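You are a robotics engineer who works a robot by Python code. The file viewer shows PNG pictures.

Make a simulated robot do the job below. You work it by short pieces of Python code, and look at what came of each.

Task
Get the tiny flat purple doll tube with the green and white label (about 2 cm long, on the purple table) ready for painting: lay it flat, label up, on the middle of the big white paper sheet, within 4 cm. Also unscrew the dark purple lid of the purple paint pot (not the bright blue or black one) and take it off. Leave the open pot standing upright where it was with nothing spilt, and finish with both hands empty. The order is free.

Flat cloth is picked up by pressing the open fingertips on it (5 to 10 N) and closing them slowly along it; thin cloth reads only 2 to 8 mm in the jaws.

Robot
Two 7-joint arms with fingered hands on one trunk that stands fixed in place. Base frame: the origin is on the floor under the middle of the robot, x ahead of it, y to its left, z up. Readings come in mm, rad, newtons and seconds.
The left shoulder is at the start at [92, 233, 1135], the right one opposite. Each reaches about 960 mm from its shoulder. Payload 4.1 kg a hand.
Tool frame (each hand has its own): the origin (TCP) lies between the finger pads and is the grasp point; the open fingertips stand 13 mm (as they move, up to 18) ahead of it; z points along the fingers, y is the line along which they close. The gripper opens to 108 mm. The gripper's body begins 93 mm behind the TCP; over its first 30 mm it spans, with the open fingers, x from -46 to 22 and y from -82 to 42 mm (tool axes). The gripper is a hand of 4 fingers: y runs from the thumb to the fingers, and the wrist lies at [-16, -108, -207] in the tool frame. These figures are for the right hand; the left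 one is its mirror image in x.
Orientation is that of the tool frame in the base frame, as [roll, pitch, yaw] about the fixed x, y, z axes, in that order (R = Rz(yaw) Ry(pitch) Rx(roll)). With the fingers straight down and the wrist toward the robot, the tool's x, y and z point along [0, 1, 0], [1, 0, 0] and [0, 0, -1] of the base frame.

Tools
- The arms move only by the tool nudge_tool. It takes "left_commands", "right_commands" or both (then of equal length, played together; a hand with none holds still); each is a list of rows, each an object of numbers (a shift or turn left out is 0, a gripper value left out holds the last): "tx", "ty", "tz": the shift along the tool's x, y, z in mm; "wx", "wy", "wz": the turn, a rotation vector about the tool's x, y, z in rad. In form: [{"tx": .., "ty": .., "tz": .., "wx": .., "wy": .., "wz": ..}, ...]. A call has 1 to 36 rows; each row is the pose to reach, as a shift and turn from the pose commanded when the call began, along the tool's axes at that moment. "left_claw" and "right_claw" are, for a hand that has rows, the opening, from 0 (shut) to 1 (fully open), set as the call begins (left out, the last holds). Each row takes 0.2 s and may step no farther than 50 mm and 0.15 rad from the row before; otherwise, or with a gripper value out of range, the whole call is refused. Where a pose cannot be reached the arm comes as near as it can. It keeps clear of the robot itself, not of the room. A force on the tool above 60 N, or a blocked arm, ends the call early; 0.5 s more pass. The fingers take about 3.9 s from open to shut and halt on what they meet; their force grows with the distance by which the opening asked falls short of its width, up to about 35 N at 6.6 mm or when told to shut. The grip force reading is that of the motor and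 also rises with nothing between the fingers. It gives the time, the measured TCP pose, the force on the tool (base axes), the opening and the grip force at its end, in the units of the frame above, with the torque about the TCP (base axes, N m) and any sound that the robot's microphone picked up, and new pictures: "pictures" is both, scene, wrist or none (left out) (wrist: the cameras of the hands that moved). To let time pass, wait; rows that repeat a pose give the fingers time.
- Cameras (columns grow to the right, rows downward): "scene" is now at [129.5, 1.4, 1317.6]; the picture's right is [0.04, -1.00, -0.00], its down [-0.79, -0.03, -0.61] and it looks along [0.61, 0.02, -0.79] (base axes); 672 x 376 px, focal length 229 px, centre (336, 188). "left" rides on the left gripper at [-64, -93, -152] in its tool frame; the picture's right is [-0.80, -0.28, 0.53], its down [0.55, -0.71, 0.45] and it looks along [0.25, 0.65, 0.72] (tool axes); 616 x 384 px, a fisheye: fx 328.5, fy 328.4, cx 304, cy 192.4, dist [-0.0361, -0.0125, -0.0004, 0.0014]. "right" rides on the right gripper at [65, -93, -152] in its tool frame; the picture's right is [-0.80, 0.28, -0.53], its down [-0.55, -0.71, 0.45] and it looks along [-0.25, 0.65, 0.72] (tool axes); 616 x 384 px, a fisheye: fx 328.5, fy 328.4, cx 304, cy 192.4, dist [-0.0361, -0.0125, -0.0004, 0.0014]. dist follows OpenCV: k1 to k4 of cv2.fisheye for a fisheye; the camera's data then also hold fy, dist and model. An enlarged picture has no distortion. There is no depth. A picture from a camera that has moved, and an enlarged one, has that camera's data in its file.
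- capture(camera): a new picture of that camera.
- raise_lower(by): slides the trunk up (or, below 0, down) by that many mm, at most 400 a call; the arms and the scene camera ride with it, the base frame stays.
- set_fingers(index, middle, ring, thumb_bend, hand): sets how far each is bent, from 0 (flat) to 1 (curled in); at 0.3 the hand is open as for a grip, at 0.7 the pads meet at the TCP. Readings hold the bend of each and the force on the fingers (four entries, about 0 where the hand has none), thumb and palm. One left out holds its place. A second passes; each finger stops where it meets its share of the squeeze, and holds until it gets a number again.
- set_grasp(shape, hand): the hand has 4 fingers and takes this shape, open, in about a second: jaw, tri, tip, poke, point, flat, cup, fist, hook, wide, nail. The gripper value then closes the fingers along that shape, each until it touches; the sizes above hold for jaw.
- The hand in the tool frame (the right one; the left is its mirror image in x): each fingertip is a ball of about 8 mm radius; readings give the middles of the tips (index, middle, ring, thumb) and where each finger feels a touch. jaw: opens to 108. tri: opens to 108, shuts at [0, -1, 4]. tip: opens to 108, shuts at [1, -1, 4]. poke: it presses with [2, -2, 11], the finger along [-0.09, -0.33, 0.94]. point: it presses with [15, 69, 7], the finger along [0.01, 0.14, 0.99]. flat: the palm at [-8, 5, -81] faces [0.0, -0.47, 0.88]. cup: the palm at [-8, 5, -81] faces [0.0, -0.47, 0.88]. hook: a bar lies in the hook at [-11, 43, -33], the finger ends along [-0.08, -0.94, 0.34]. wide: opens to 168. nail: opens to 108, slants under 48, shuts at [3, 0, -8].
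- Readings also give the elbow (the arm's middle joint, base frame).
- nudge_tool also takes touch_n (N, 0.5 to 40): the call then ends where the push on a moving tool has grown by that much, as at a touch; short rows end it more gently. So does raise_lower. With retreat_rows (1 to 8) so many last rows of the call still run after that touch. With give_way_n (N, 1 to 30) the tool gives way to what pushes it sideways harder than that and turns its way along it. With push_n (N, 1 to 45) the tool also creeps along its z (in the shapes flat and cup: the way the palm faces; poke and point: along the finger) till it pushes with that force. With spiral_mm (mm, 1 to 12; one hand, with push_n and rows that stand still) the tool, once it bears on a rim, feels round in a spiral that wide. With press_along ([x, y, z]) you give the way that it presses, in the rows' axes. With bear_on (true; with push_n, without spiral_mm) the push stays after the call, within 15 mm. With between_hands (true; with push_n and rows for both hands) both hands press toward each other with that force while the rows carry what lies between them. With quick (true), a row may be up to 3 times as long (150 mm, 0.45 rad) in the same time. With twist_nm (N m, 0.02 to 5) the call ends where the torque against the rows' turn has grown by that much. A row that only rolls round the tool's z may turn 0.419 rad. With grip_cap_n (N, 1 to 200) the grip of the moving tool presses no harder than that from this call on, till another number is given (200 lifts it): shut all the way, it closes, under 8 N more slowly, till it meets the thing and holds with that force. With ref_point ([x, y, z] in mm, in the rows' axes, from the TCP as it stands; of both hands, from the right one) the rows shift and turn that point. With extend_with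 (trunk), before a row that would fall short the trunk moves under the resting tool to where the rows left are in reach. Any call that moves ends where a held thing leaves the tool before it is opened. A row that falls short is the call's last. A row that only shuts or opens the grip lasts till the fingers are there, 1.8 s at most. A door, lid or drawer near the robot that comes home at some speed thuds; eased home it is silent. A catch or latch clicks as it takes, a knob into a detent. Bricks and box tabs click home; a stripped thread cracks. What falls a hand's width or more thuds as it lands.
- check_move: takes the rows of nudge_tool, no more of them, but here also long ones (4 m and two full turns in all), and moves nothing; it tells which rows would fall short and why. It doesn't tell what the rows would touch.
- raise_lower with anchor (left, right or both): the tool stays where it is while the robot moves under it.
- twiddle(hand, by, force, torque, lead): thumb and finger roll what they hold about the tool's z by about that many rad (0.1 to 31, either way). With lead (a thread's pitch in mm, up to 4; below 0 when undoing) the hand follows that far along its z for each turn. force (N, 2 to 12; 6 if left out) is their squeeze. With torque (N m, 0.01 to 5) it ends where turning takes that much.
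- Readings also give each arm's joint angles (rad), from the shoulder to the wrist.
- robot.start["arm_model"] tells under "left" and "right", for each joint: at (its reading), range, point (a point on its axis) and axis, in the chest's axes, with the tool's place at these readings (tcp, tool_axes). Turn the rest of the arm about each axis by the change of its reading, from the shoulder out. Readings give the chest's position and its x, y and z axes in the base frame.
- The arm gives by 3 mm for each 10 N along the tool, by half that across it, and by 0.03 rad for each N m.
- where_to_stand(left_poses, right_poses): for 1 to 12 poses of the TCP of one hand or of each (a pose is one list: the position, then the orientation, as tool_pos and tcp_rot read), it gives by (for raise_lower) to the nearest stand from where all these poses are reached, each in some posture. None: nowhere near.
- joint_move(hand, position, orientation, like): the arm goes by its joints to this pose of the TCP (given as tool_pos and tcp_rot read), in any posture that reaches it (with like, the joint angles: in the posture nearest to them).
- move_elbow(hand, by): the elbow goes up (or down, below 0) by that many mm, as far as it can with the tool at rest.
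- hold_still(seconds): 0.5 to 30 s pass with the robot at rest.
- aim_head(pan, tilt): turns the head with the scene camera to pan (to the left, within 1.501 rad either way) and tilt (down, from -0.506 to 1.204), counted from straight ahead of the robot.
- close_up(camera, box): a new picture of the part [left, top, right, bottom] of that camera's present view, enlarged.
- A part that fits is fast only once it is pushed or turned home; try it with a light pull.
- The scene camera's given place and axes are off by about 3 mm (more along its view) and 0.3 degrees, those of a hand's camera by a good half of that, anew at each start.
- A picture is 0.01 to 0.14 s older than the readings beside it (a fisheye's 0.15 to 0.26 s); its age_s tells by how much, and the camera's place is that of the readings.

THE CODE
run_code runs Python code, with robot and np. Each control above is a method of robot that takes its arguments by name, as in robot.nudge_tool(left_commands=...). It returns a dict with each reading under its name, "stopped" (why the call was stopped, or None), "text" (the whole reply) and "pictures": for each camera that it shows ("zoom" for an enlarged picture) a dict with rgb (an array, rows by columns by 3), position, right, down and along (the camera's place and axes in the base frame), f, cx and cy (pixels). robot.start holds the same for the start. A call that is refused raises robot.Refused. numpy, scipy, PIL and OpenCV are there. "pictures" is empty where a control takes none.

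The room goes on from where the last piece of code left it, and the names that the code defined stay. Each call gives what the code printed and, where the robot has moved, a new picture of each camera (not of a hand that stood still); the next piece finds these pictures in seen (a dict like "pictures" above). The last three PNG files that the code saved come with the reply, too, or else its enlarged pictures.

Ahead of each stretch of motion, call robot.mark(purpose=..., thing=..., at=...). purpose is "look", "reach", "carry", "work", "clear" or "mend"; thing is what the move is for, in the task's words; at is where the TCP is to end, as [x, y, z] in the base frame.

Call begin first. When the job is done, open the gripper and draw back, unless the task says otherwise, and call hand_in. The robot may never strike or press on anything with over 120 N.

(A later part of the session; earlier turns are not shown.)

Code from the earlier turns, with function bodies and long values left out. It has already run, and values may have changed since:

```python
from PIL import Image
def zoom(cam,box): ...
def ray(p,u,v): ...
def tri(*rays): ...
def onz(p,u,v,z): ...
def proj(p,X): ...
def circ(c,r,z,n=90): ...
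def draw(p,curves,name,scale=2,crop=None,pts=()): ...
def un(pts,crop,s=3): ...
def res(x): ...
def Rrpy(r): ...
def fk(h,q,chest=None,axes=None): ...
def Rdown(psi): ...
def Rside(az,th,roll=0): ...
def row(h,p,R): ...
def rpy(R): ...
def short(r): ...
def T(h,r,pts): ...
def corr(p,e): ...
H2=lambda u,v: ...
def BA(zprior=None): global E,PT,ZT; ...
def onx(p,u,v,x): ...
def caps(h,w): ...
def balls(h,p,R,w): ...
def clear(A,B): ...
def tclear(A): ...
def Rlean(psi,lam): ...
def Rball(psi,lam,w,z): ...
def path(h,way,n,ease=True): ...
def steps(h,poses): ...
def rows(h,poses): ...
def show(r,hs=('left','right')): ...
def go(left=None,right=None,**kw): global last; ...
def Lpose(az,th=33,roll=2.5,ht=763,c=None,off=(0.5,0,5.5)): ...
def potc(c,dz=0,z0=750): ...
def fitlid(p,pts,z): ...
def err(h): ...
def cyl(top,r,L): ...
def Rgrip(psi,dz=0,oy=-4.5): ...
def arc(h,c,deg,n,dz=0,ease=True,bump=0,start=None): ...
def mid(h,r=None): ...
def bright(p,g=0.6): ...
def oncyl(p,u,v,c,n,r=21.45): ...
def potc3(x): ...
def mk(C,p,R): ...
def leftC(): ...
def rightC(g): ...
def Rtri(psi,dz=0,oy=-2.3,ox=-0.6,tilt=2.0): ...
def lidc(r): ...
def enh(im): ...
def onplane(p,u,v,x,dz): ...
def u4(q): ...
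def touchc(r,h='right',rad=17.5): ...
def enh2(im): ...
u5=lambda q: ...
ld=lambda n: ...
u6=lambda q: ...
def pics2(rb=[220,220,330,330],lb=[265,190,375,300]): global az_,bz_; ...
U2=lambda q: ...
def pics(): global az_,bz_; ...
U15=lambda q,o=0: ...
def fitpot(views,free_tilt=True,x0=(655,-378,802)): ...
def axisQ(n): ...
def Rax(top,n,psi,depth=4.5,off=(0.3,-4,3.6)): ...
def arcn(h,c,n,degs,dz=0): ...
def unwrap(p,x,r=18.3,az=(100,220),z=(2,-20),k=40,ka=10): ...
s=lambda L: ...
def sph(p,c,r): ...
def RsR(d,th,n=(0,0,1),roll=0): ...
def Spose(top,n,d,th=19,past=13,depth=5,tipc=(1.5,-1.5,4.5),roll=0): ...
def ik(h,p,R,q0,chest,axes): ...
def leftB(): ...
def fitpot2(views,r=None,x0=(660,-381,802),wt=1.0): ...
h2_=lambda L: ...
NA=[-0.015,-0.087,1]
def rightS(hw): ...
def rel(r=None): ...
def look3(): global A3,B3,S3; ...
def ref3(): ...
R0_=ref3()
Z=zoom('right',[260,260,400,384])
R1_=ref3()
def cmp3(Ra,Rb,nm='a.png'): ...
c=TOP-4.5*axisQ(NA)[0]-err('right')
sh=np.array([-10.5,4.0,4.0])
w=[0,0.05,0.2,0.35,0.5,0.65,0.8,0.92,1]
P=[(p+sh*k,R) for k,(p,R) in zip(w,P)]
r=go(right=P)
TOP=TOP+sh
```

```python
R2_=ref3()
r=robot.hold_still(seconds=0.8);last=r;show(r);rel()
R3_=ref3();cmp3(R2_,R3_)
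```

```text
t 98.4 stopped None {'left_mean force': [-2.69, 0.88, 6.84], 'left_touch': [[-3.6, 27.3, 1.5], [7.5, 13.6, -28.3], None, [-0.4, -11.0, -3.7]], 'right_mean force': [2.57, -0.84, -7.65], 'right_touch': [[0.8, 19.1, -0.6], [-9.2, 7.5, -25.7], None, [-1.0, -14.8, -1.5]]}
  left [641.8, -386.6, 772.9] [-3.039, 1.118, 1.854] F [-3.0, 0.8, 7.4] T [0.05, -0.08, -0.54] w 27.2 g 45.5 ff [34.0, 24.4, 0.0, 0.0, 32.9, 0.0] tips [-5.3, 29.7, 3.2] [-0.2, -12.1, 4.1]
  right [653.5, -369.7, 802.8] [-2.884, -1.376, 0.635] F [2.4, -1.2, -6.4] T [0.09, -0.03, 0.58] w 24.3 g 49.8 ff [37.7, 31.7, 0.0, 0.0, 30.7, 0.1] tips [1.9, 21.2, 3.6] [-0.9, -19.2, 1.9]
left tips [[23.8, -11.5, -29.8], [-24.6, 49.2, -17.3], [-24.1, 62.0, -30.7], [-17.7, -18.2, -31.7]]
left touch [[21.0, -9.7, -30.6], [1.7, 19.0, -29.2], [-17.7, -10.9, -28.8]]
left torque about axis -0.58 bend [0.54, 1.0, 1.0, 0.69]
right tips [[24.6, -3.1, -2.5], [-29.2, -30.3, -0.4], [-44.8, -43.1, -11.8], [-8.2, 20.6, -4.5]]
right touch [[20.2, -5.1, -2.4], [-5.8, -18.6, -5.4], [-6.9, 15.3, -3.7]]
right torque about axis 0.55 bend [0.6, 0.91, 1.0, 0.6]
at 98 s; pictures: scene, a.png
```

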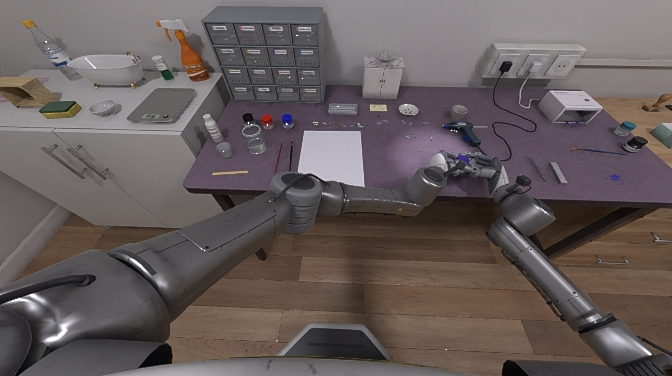

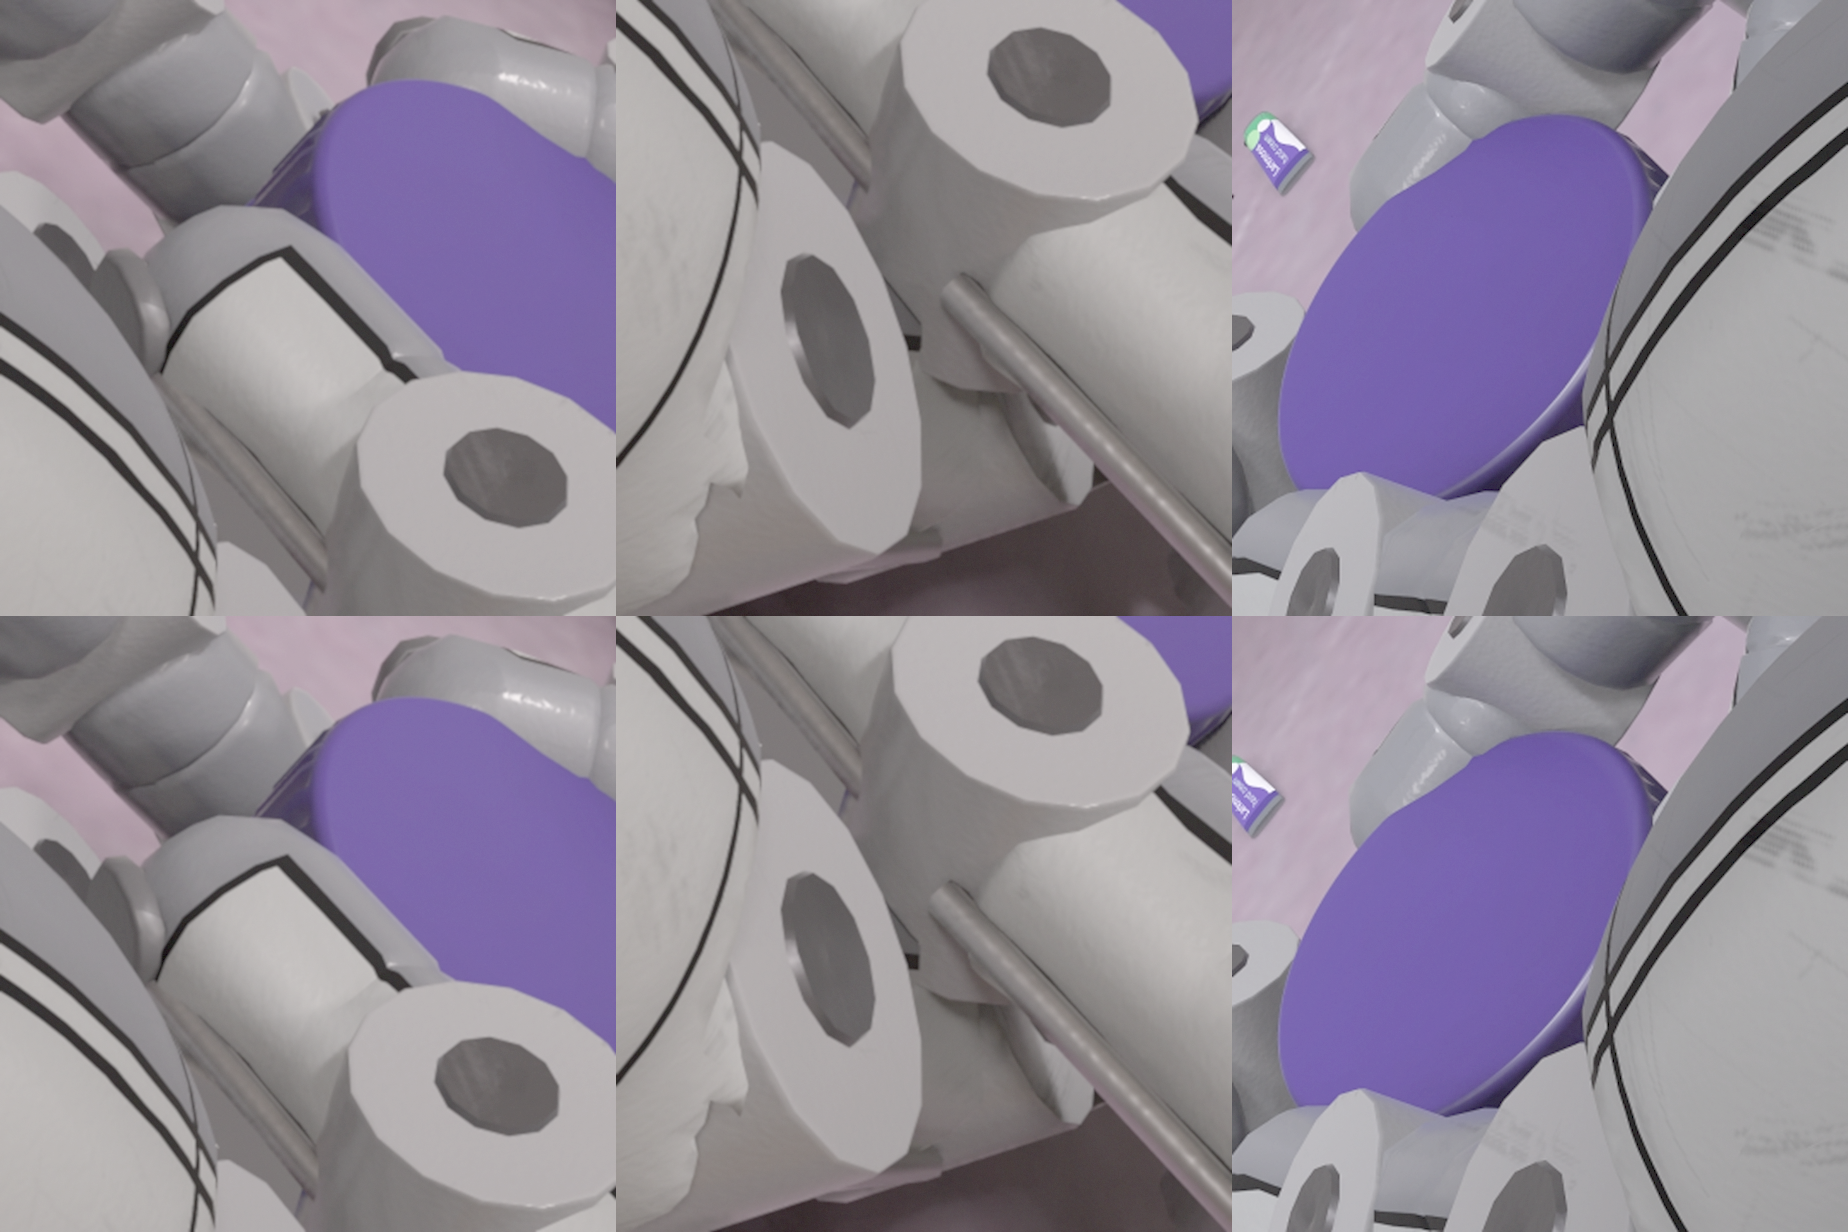

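```python
TOP=TOP+np.array([1.3,-1.4,0])
c=TOP-4.5*axisQ(NA)[0]-err('right')
sh=np.array([2.5,2.0,-1.5])
P=arcn('right',c,NA,list(np.linspace(0,36,7)[1:]))
P=[(p+sh*(i+1)/6,R) for i,(p,R) in enumerate(P)]
robot.mark(purpose='work',thing='dark purple lid of the purple paint pot',at=[float(v) for v in P[-1][0]])
r=go(right=P+[P[-1]]);TOP=TOP+sh;rel();print(r['left_fingertips'],r['right_fingertips'])
R4_=ref3();cmp3(R1_,R4_)
```

```text
t 100.1 stopped None {'left_touch': [[-3.5, 27.0, -0.5], [7.4, 16.1, -28.2], None, [0.0, -9.4, 0.1]], 'right_touch': [[-0.1, 18.7, -0.2], [-8.6, 2.6, -28.0], None, [0.0, -14.1, -3.6]], "right joints allow a turn about the tool's z of": [0.524, -0.873]}
  left [644.6, -386.1, 773.2] [-3.036, 1.12, 1.892] F [0.2, -0.6, 5.3] T [-0.02, -0.07, 0.58] w 27.3 g 45.3 ff [27.3, 26.9, 0.1, 0.0, 36.3, 0.0] tips [-3.8, 28.8, 3.1] [-0.4, -12.8, 3.8]
  right [649.0, -366.9, 801.9] [3.12, -1.402, 1.504] F [0.8, 0.8, -5.3] T [0.15, 0.04, -0.55] w 22.7 g 43.5 ff [27.2, 25.8, 0.0, 0.1, 34.6, 0.0] tips [0.8, 20.5, 4.5] [0.0, -17.6, 2.1]
left tips [[21.7, -9.9, -29.4], [-29.4, 51.1, -15.8], [-27.7, 61.4, -28.9], [-19.2, -18.5, -29.5]]
left touch [[19.3, -6.9, -28.3], [2.1, 19.7, -27.6], [-16.6, -14.3, -28.8]]
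left torque about axis 0.59 bend [0.54, 1.0, 1.0, 0.69]
right tips [[18.2, 12.2, -3.1], [-15.2, -43.8, -0.0], [-16.1, -60.4, -11.9], [-20.0, 13.1, -3.2]]
right touch [[16.0, 7.6, -2.8], [-2.6, -19.9, -3.9], [-17.0, 7.3, -1.7]]
right torque about axis -0.56 bend [0.6, 0.94, 1.0, 0.61]
[[-3.8, 28.8, 3.1], [11.6, -8.6, -66.8], [27.0, -3.7, -71.2], [-0.4, -12.8, 3.8]] [[0.8, 20.5, 4.5], [-11.2, -7.8, -53.1], [-26.9, -7.2, -66.2], [0.0, -17.6, 2.1]]
at 100 s; pictures: scene, right, a.png
```

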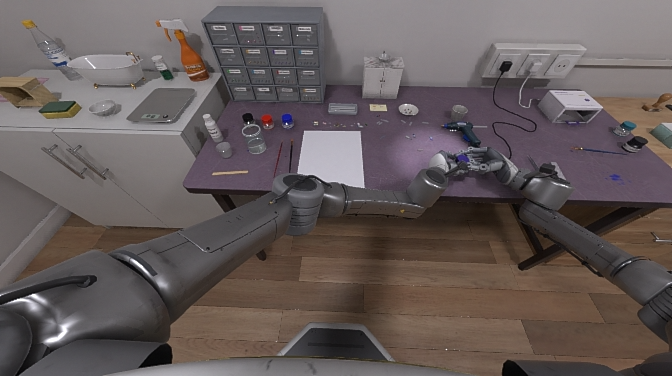

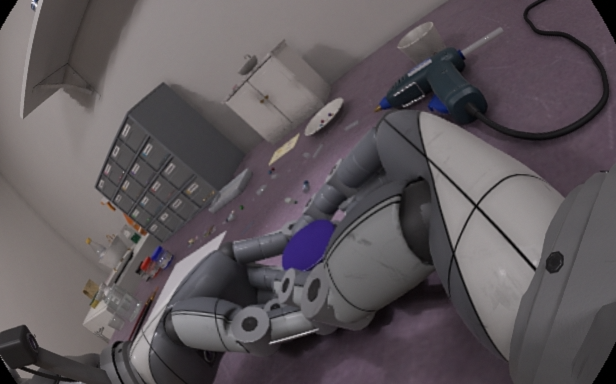

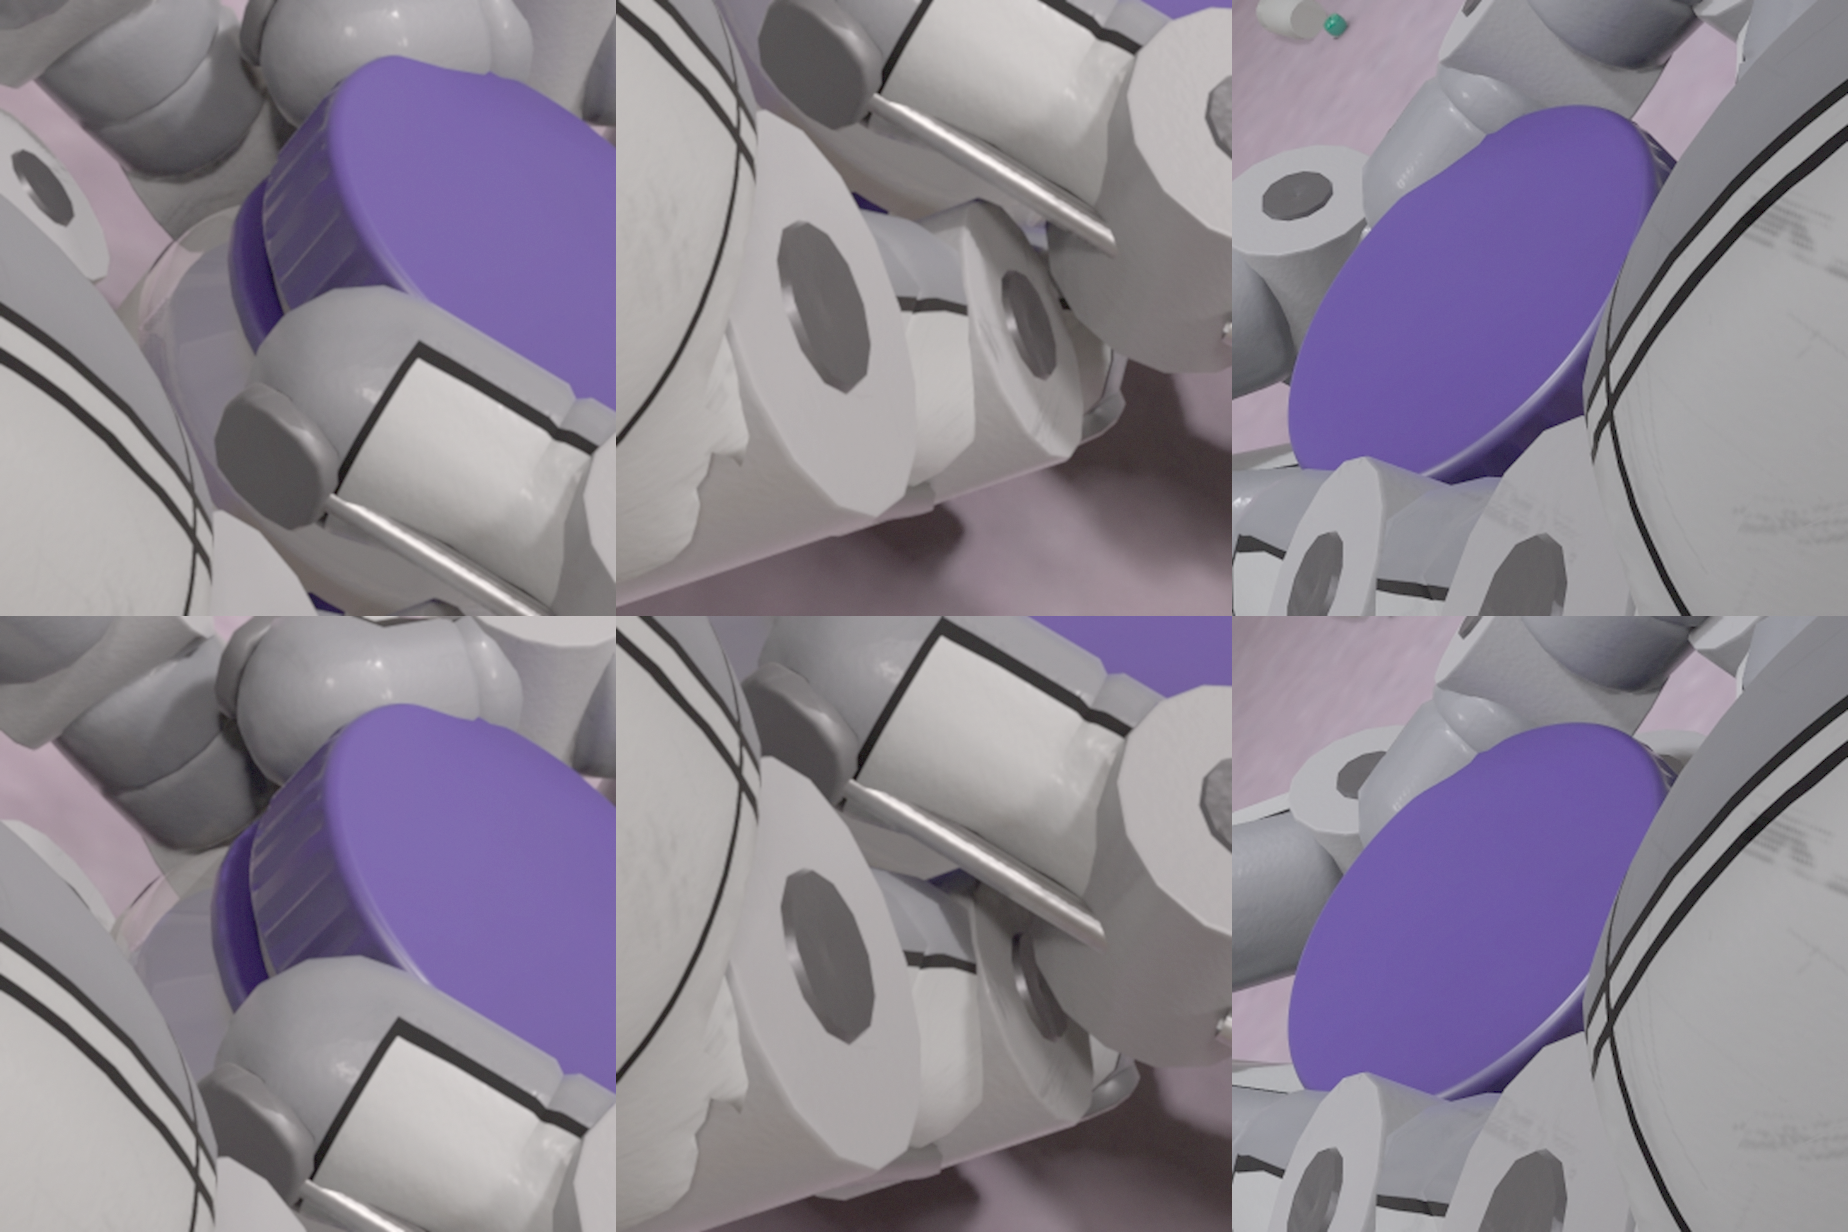

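```python
TOP=TOP+np.array([-1.0,-1.5,0])
c=TOP-4.5*axisQ(NA)[0]-err('right')
P=arcn('right',c,NA,[4.7,4.7,4.7],dz=-0.5)
r=go(right=P);rel();print(r['left_fingertips'],r['right_fingertips'])
R5_=ref3();cmp3(R4_,R5_)
Image.fromarray(np.hstack([enh2(q[0]['rgb'][120:420,180:480]) for q in (R4_,R5_)])).resize((1800,900),Image.BICUBIC).save('b.png')
```

```text
t 101.1 stopped None {'left_mean force': [-0.21, -1.79, 3.96], 'left_touch': [[-2.6, 26.9, -0.8], [8.2, 16.0, -28.3], None, [1.2, -9.6, -0.3]], 'right_mean force': [0.29, 1.49, -4.76], 'right_touch': [[0.4, 19.5, -0.8], [-8.1, 3.6, -28.2], None, [-0.6, -15.1, -3.9]], "right joints allow a turn about the tool's z of": [0.524, -0.698]}
  left [645.5, -386.0, 772.3] [-3.043, 1.119, 1.887] F [-1.2, -2.1, 4.1] T [0.0, -0.15, 0.58] w 27.3 g 43.6 ff [26.9, 26.0, 0.1, 0.1, 35.4, 0.1] tips [-3.8, 28.8, 3.1] [-0.4, -12.8, 3.8]
  right [648.6, -367.0, 801.5] [3.062, -1.4, 1.645] F [-0.1, 1.7, -4.9] T [0.11, 0.11, -0.57] w 22.6 g 44.6 ff [27.4, 26.9, 0.0, 0.0, 34.9, 0.0] tips [1.3, 20.3, 4.2] [0.0, -17.6, 2.1]
left tips [[23.6, -8.4, -30.4], [-28.4, 53.6, -15.2], [-25.9, 62.9, -29.9], [-17.3, -17.0, -30.6]]
left touch [[20.8, -4.8, -30.0], [3.7, 21.6, -29.3], [-15.1, -12.0, -30.9]]
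left torque about axis 0.59 bend [0.54, 1.0, 1.0, 0.69]
right tips [[18.3, 15.2, -3.1], [-10.0, -43.3, -0.5], [-9.5, -60.0, -12.4], [-19.6, 13.0, -3.7]]
right touch [[17.5, 10.1, -2.7], [1.4, -18.5, -3.9], [-17.2, 7.0, -2.8]]
right torque about axis -0.58 bend [0.61, 0.94, 1.0, 0.61]
[[-3.8, 28.8, 3.1], [10.6, -9.3, -68.4], [27.0, -3.7, -71.2], [-0.4, -12.8, 3.8]] [[1.3, 20.3, 4.2], [-11.2, -7.8, -53.1], [-26.9, -7.2, -66.2], [0.0, -17.6, 2.1]]
at 101 s; pictures: scene, right, a.png, b.png
```

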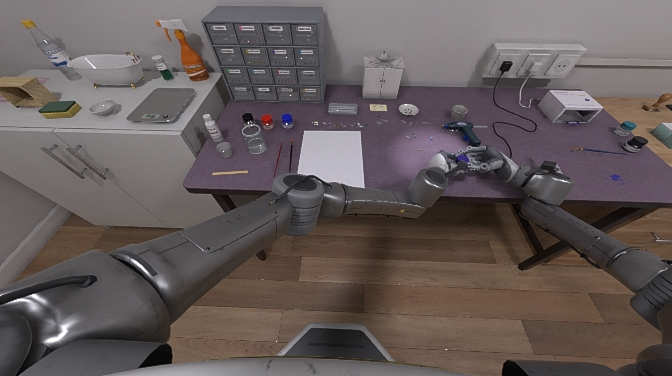

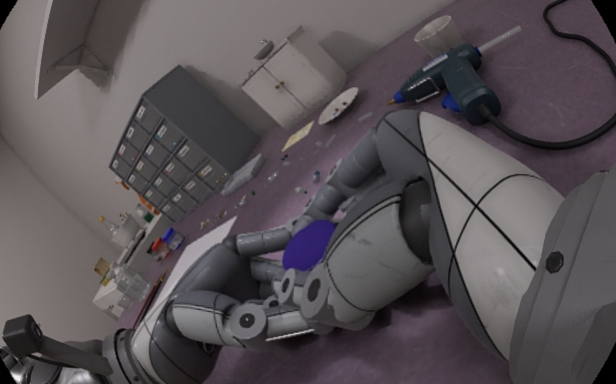

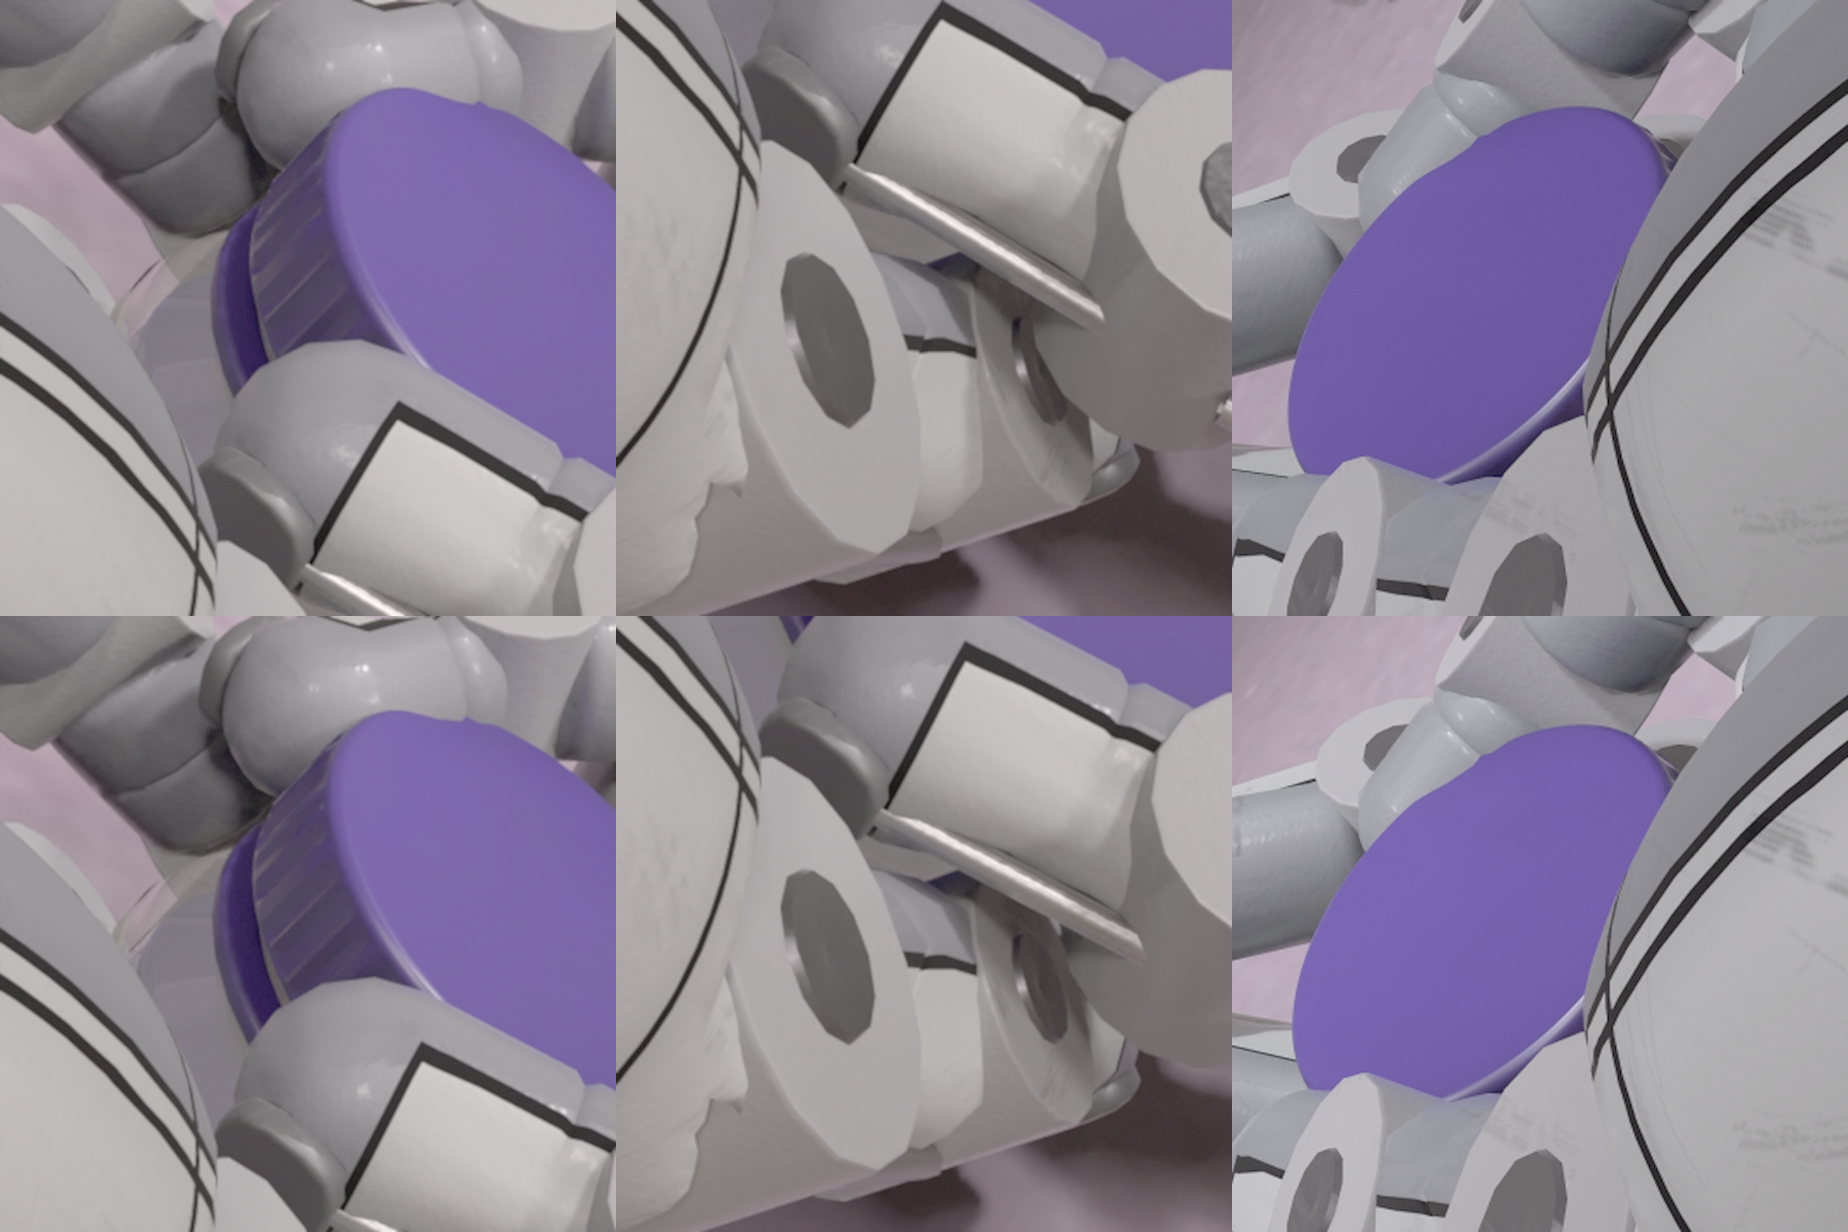

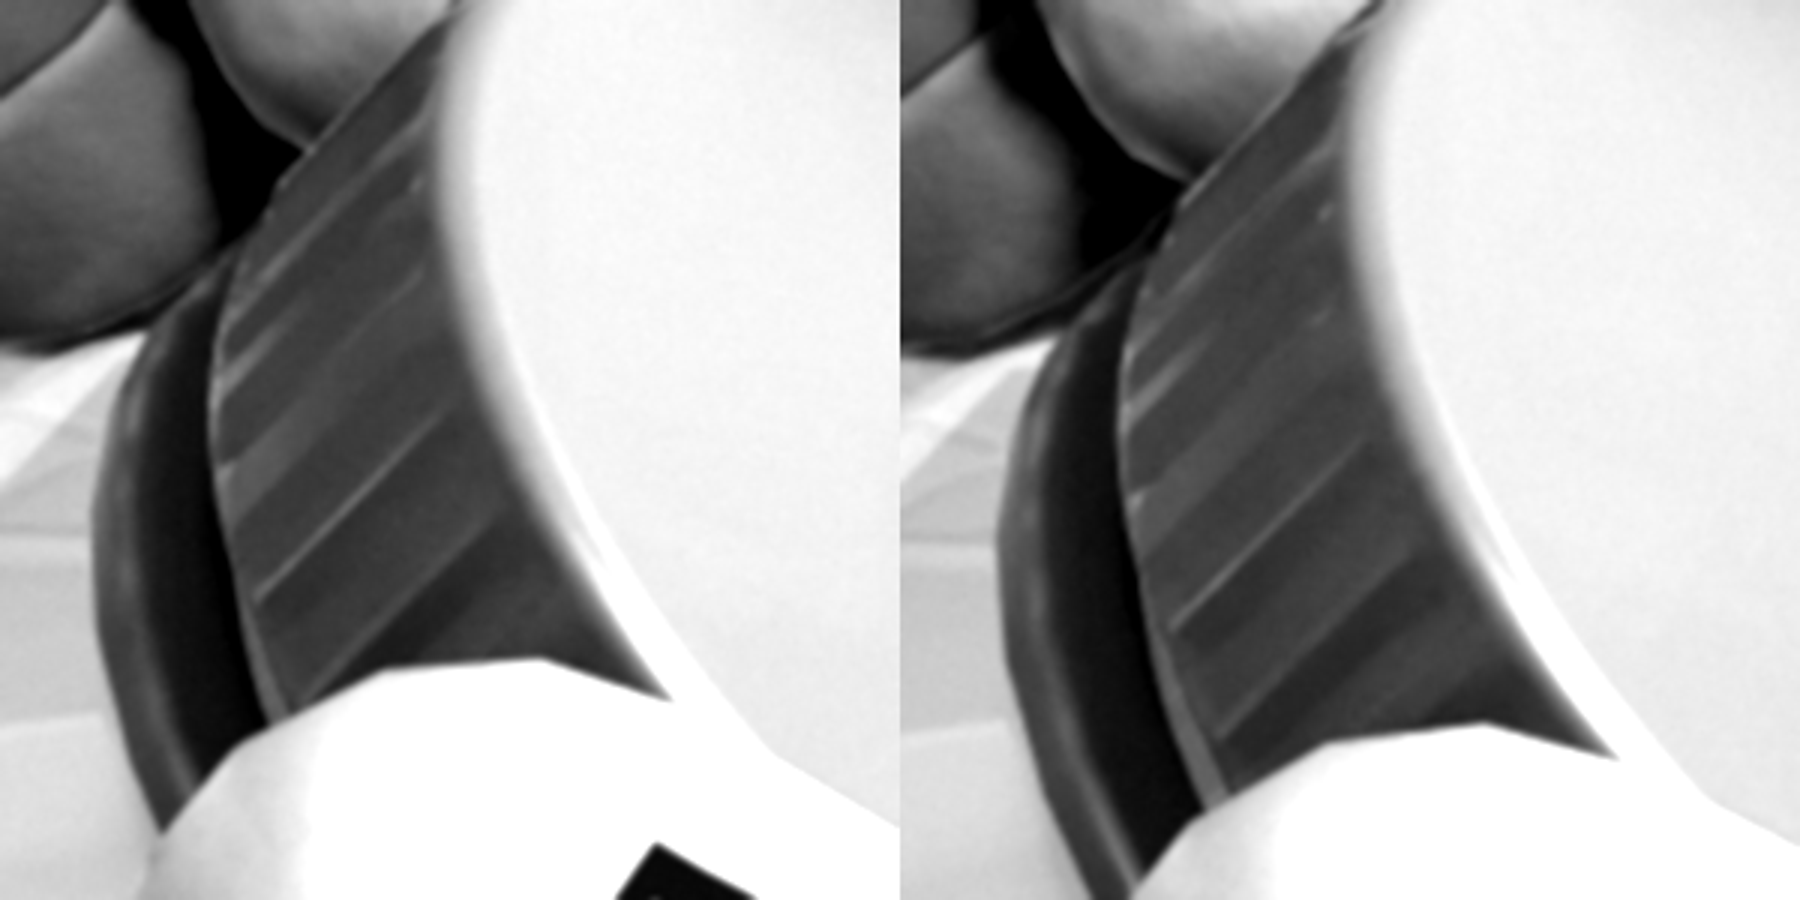

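```python
c=TOP-4.5*axisQ(NA)[0]-err('right')
P=arcn('right',c,NA,[-0.01,-2,-7,-12,-17,-20],dz=-2.0)
robot.mark(purpose='mend',thing='dark purple lid of the purple paint pot',at=[float(v) for v in P[-1][0]])
r=go(right=P,right_claw=0,grip_cap_n=11);rel();print(r['right_shape'],r['left_fingertips'],r['right_fingertips'])
R6_=ref3();cmp3(R5_,R6_)
```

```text
t 102.8 stopped None {'left_touch': [[-2.9, 25.6, 2.2], [8.1, 17.3, -28.1], None, [0.1, -10.0, -0.7]], 'right_touch': [[0.1, 17.9, -2.4], [-7.3, 10.3, -31.0], None, [-0.6, -12.4, -4.9]], "right joints allow a turn about the tool's z of": [0.698, -1.396]}
  left [643.5, -387.3, 772.1] [-3.033, 1.113, 1.872] F [-0.6, -4.7, 0.3] T [0.11, 0.01, -0.14] w 27.6 g 42.7 ff [32.7, 20.8, 0.0, 0.0, 31.8, 0.1] tips [-3.8, 28.8, 3.1] [-0.4, -12.8, 3.8]
  right [652.9, -365.7, 800.8] [-3.084, -1.391, 1.18] F [0.4, 3.5, -0.9] T [-0.01, -0.03, 0.08] w 23.7 g 11.4 ff [10.5, 1.6, 0.0, 0.0, 9.6, 0.0] tips [1.3, 20.3, 4.2] [-0.5, -14.3, 2.0]
left tips [[21.6, -10.4, -30.6], [-27.0, 50.2, -16.8], [-26.1, 62.0, -29.6], [-19.4, -18.1, -30.7]]
left touch [[18.2, -9.9, -30.8], [3.8, 20.1, -29.4], [-17.5, -13.2, -29.7]]
left torque about axis -0.11 bend [0.54, 1.0, 1.0, 0.69]
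right tips [[22.9, 9.6, -3.9], [-20.7, -46.3, 3.7], [-26.8, -57.7, -11.6], [-10.7, 18.5, -5.2]]
right touch [[18.4, 4.1, -3.3], [1.5, -21.4, -2.9], [-11.1, 11.5, -3.4]]
right torque about axis 0.09 bend [0.61, 1.0, 1.0, 0.63]
tip [[-3.8, 28.8, 3.1], [11.2, -7.9, -65.1], [27.0, -3.7, -71.2], [-0.4, -12.8, 3.8]] [[1.3, 20.3, 4.2], [-9.0, -2.5, -62.5], [-27.1, -4.6, -70.8], [-0.5, -14.3, 2.0]]
at 103 s; pictures: scene, right, a.png
```

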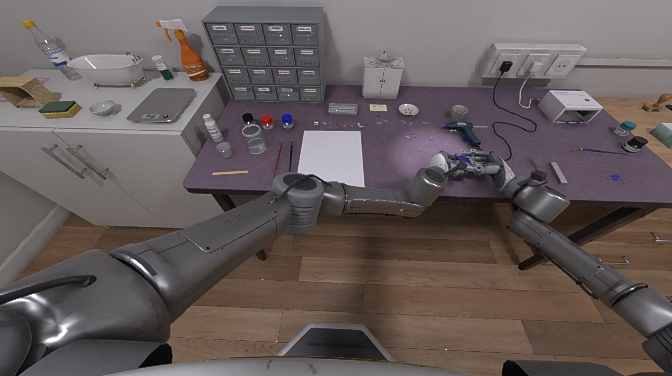

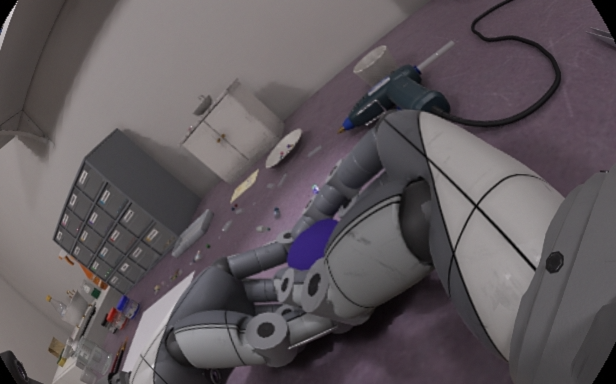

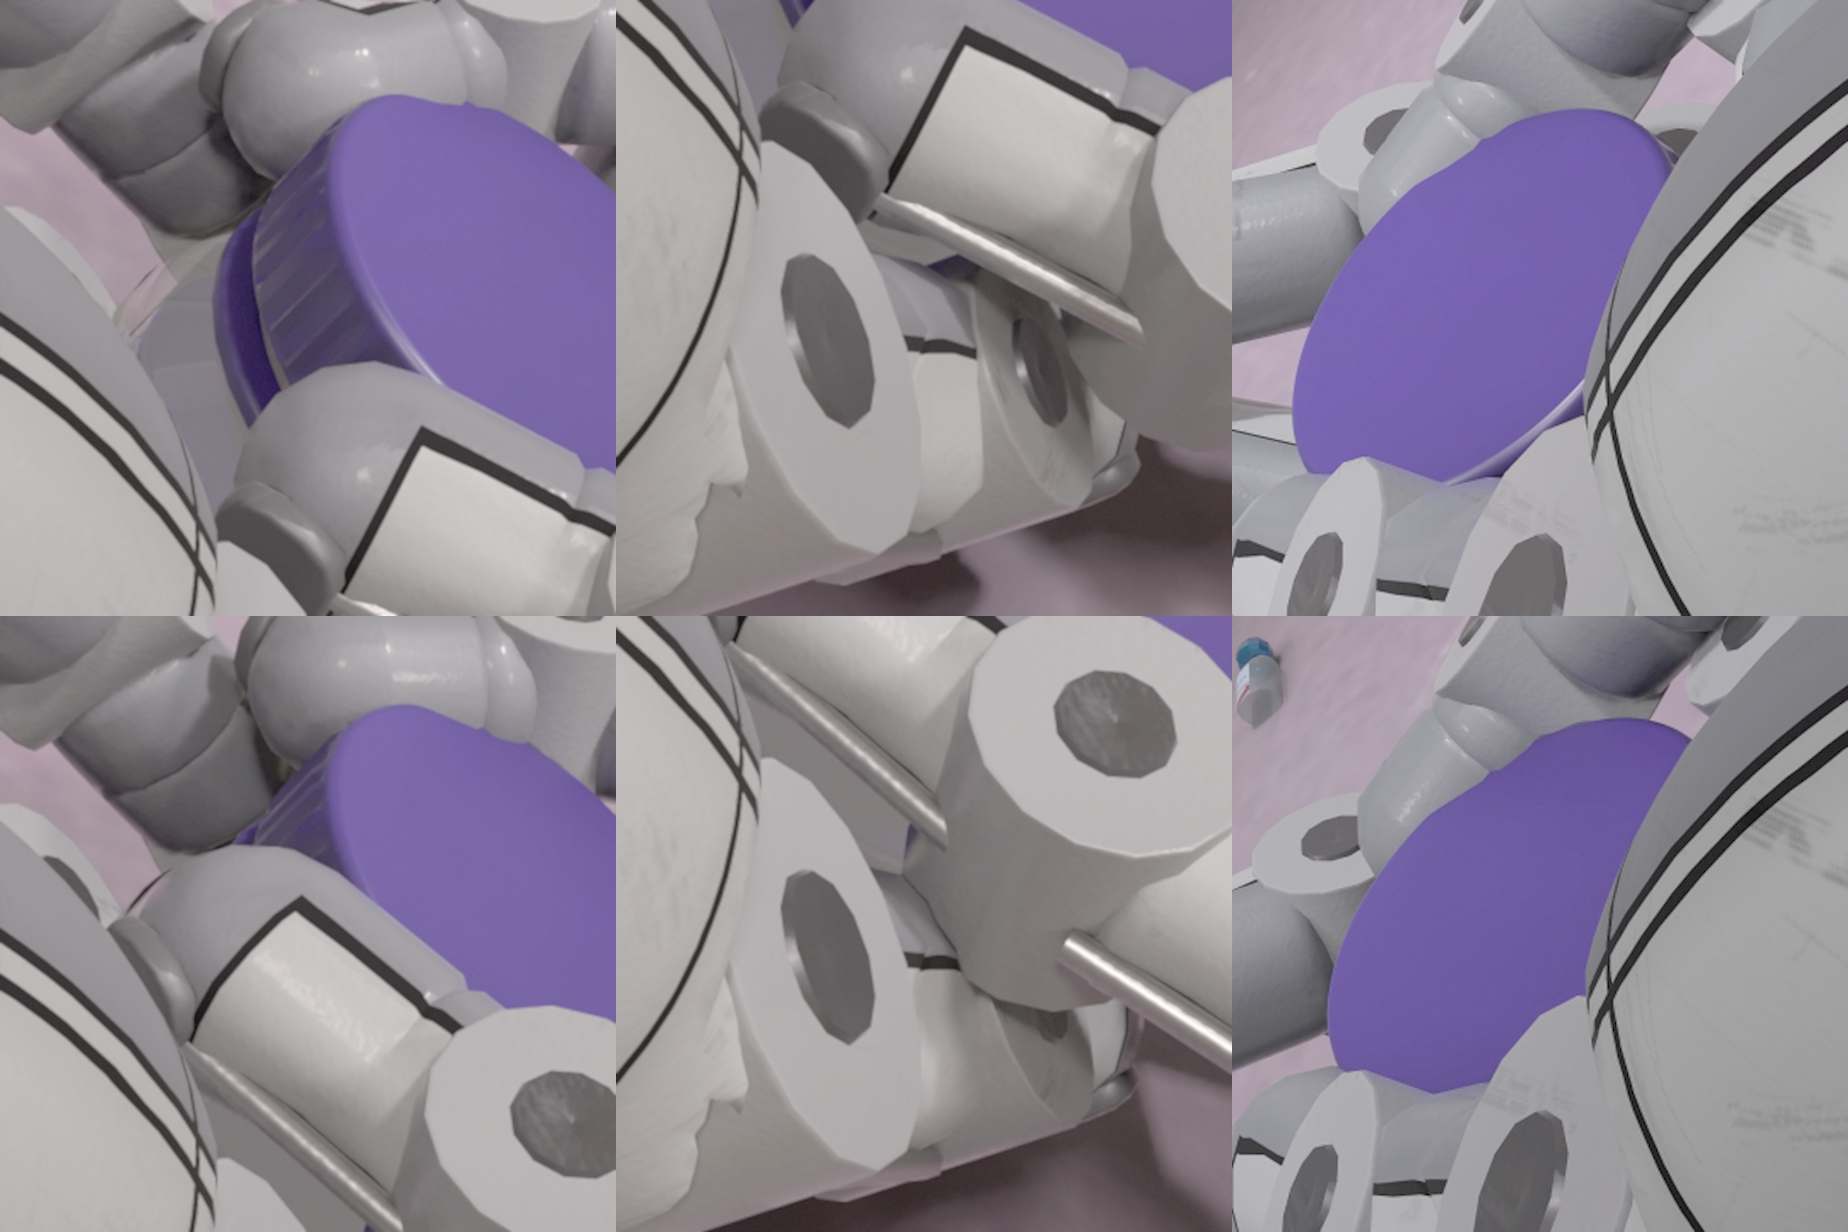

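```python
TOP=TOP+np.array([0.7,-2.3,0])
c=TOP-4.5*axisQ(NA)[0]-err('right')
P=arcn('right',c,NA,[-5,-10,-15,-20],dz=-0.7)
sh=np.array([0.5,2.3,0]);P=[(p+sh*(i+1)/4,R) for i,(p,R) in enumerate(P)]
r=go(right=P+[P[-1]]);rel();print(r['right_shape'],r['left_fingertips'],r['right_fingertips'])
R7_=ref3();cmp3(R3_,R7_)
```

```text
t 104.3 stopped None {'left_touch': [[-3.1, 25.2, 2.0], [9.2, 14.2, -28.4], None, [0.3, -10.4, -2.2]], 'right_touch': [[0.5, 18.1, -4.6], [-9.3, 9.0, -30.3], None, [-1.0, -13.8, -7.4]], "right joints allow a turn about the tool's z of": [3.142, -6.283]}
  left [643.7, -387.4, 769.9] [-3.038, 1.114, 1.865] F [-2.3, -1.2, -1.3] T [0.06, -0.02, -0.29] w 26.9 g 42.5 ff [32.4, 21.4, 0.3, 0.0, 32.1, 0.0] tips [-3.8, 28.8, 3.1] [-0.4, -12.8, 3.8]
  right [658.7, -364.8, 800.9] [-2.933, -1.378, 0.686] F [2.7, 2.0, 0.3] T [-0.06, -0.01, 0.32] w 21.4 g 10.9 ff [10.8, 10.0, 0.0, 0.0, 11.4, 0.0] tips [1.1, 18.1, 4.0] [0.0, -16.0, 3.7]
left tips [[21.1, -8.5, -32.9], [-26.8, 51.5, -19.0], [-26.5, 64.1, -32.0], [-20.0, -16.0, -33.1]]
left touch [[17.3, -7.9, -32.8], [0.1, 22.1, -32.4], [-18.7, -9.8, -31.7]]
left torque about axis -0.3 bend [0.54, 1.0, 1.0, 0.69]
right tips [[24.0, 7.1, -4.3], [-33.4, -33.1, 3.5], [-43.7, -40.4, -11.9], [-2.8, 28.1, -5.4]]
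right touch [[18.7, 0.5, -2.6], [-5.6, -15.0, -5.3], [-8.0, 18.2, -3.4]]
right torque about axis 0.29 bend [0.62, 1.0, 1.0, 0.63]
tip [[-3.8, 28.8, 3.1], [10.6, -7.5, -64.4], [27.0, -3.7, -71.2], [-0.4, -12.8, 3.8]] [[1.1, 18.1, 4.0], [-9.0, -1.1, -63.1], [-27.1, -4.6, -70.8], [0.0, -16.0, 3.7]]
at 104 s; pictures: scene, right, a.png
```

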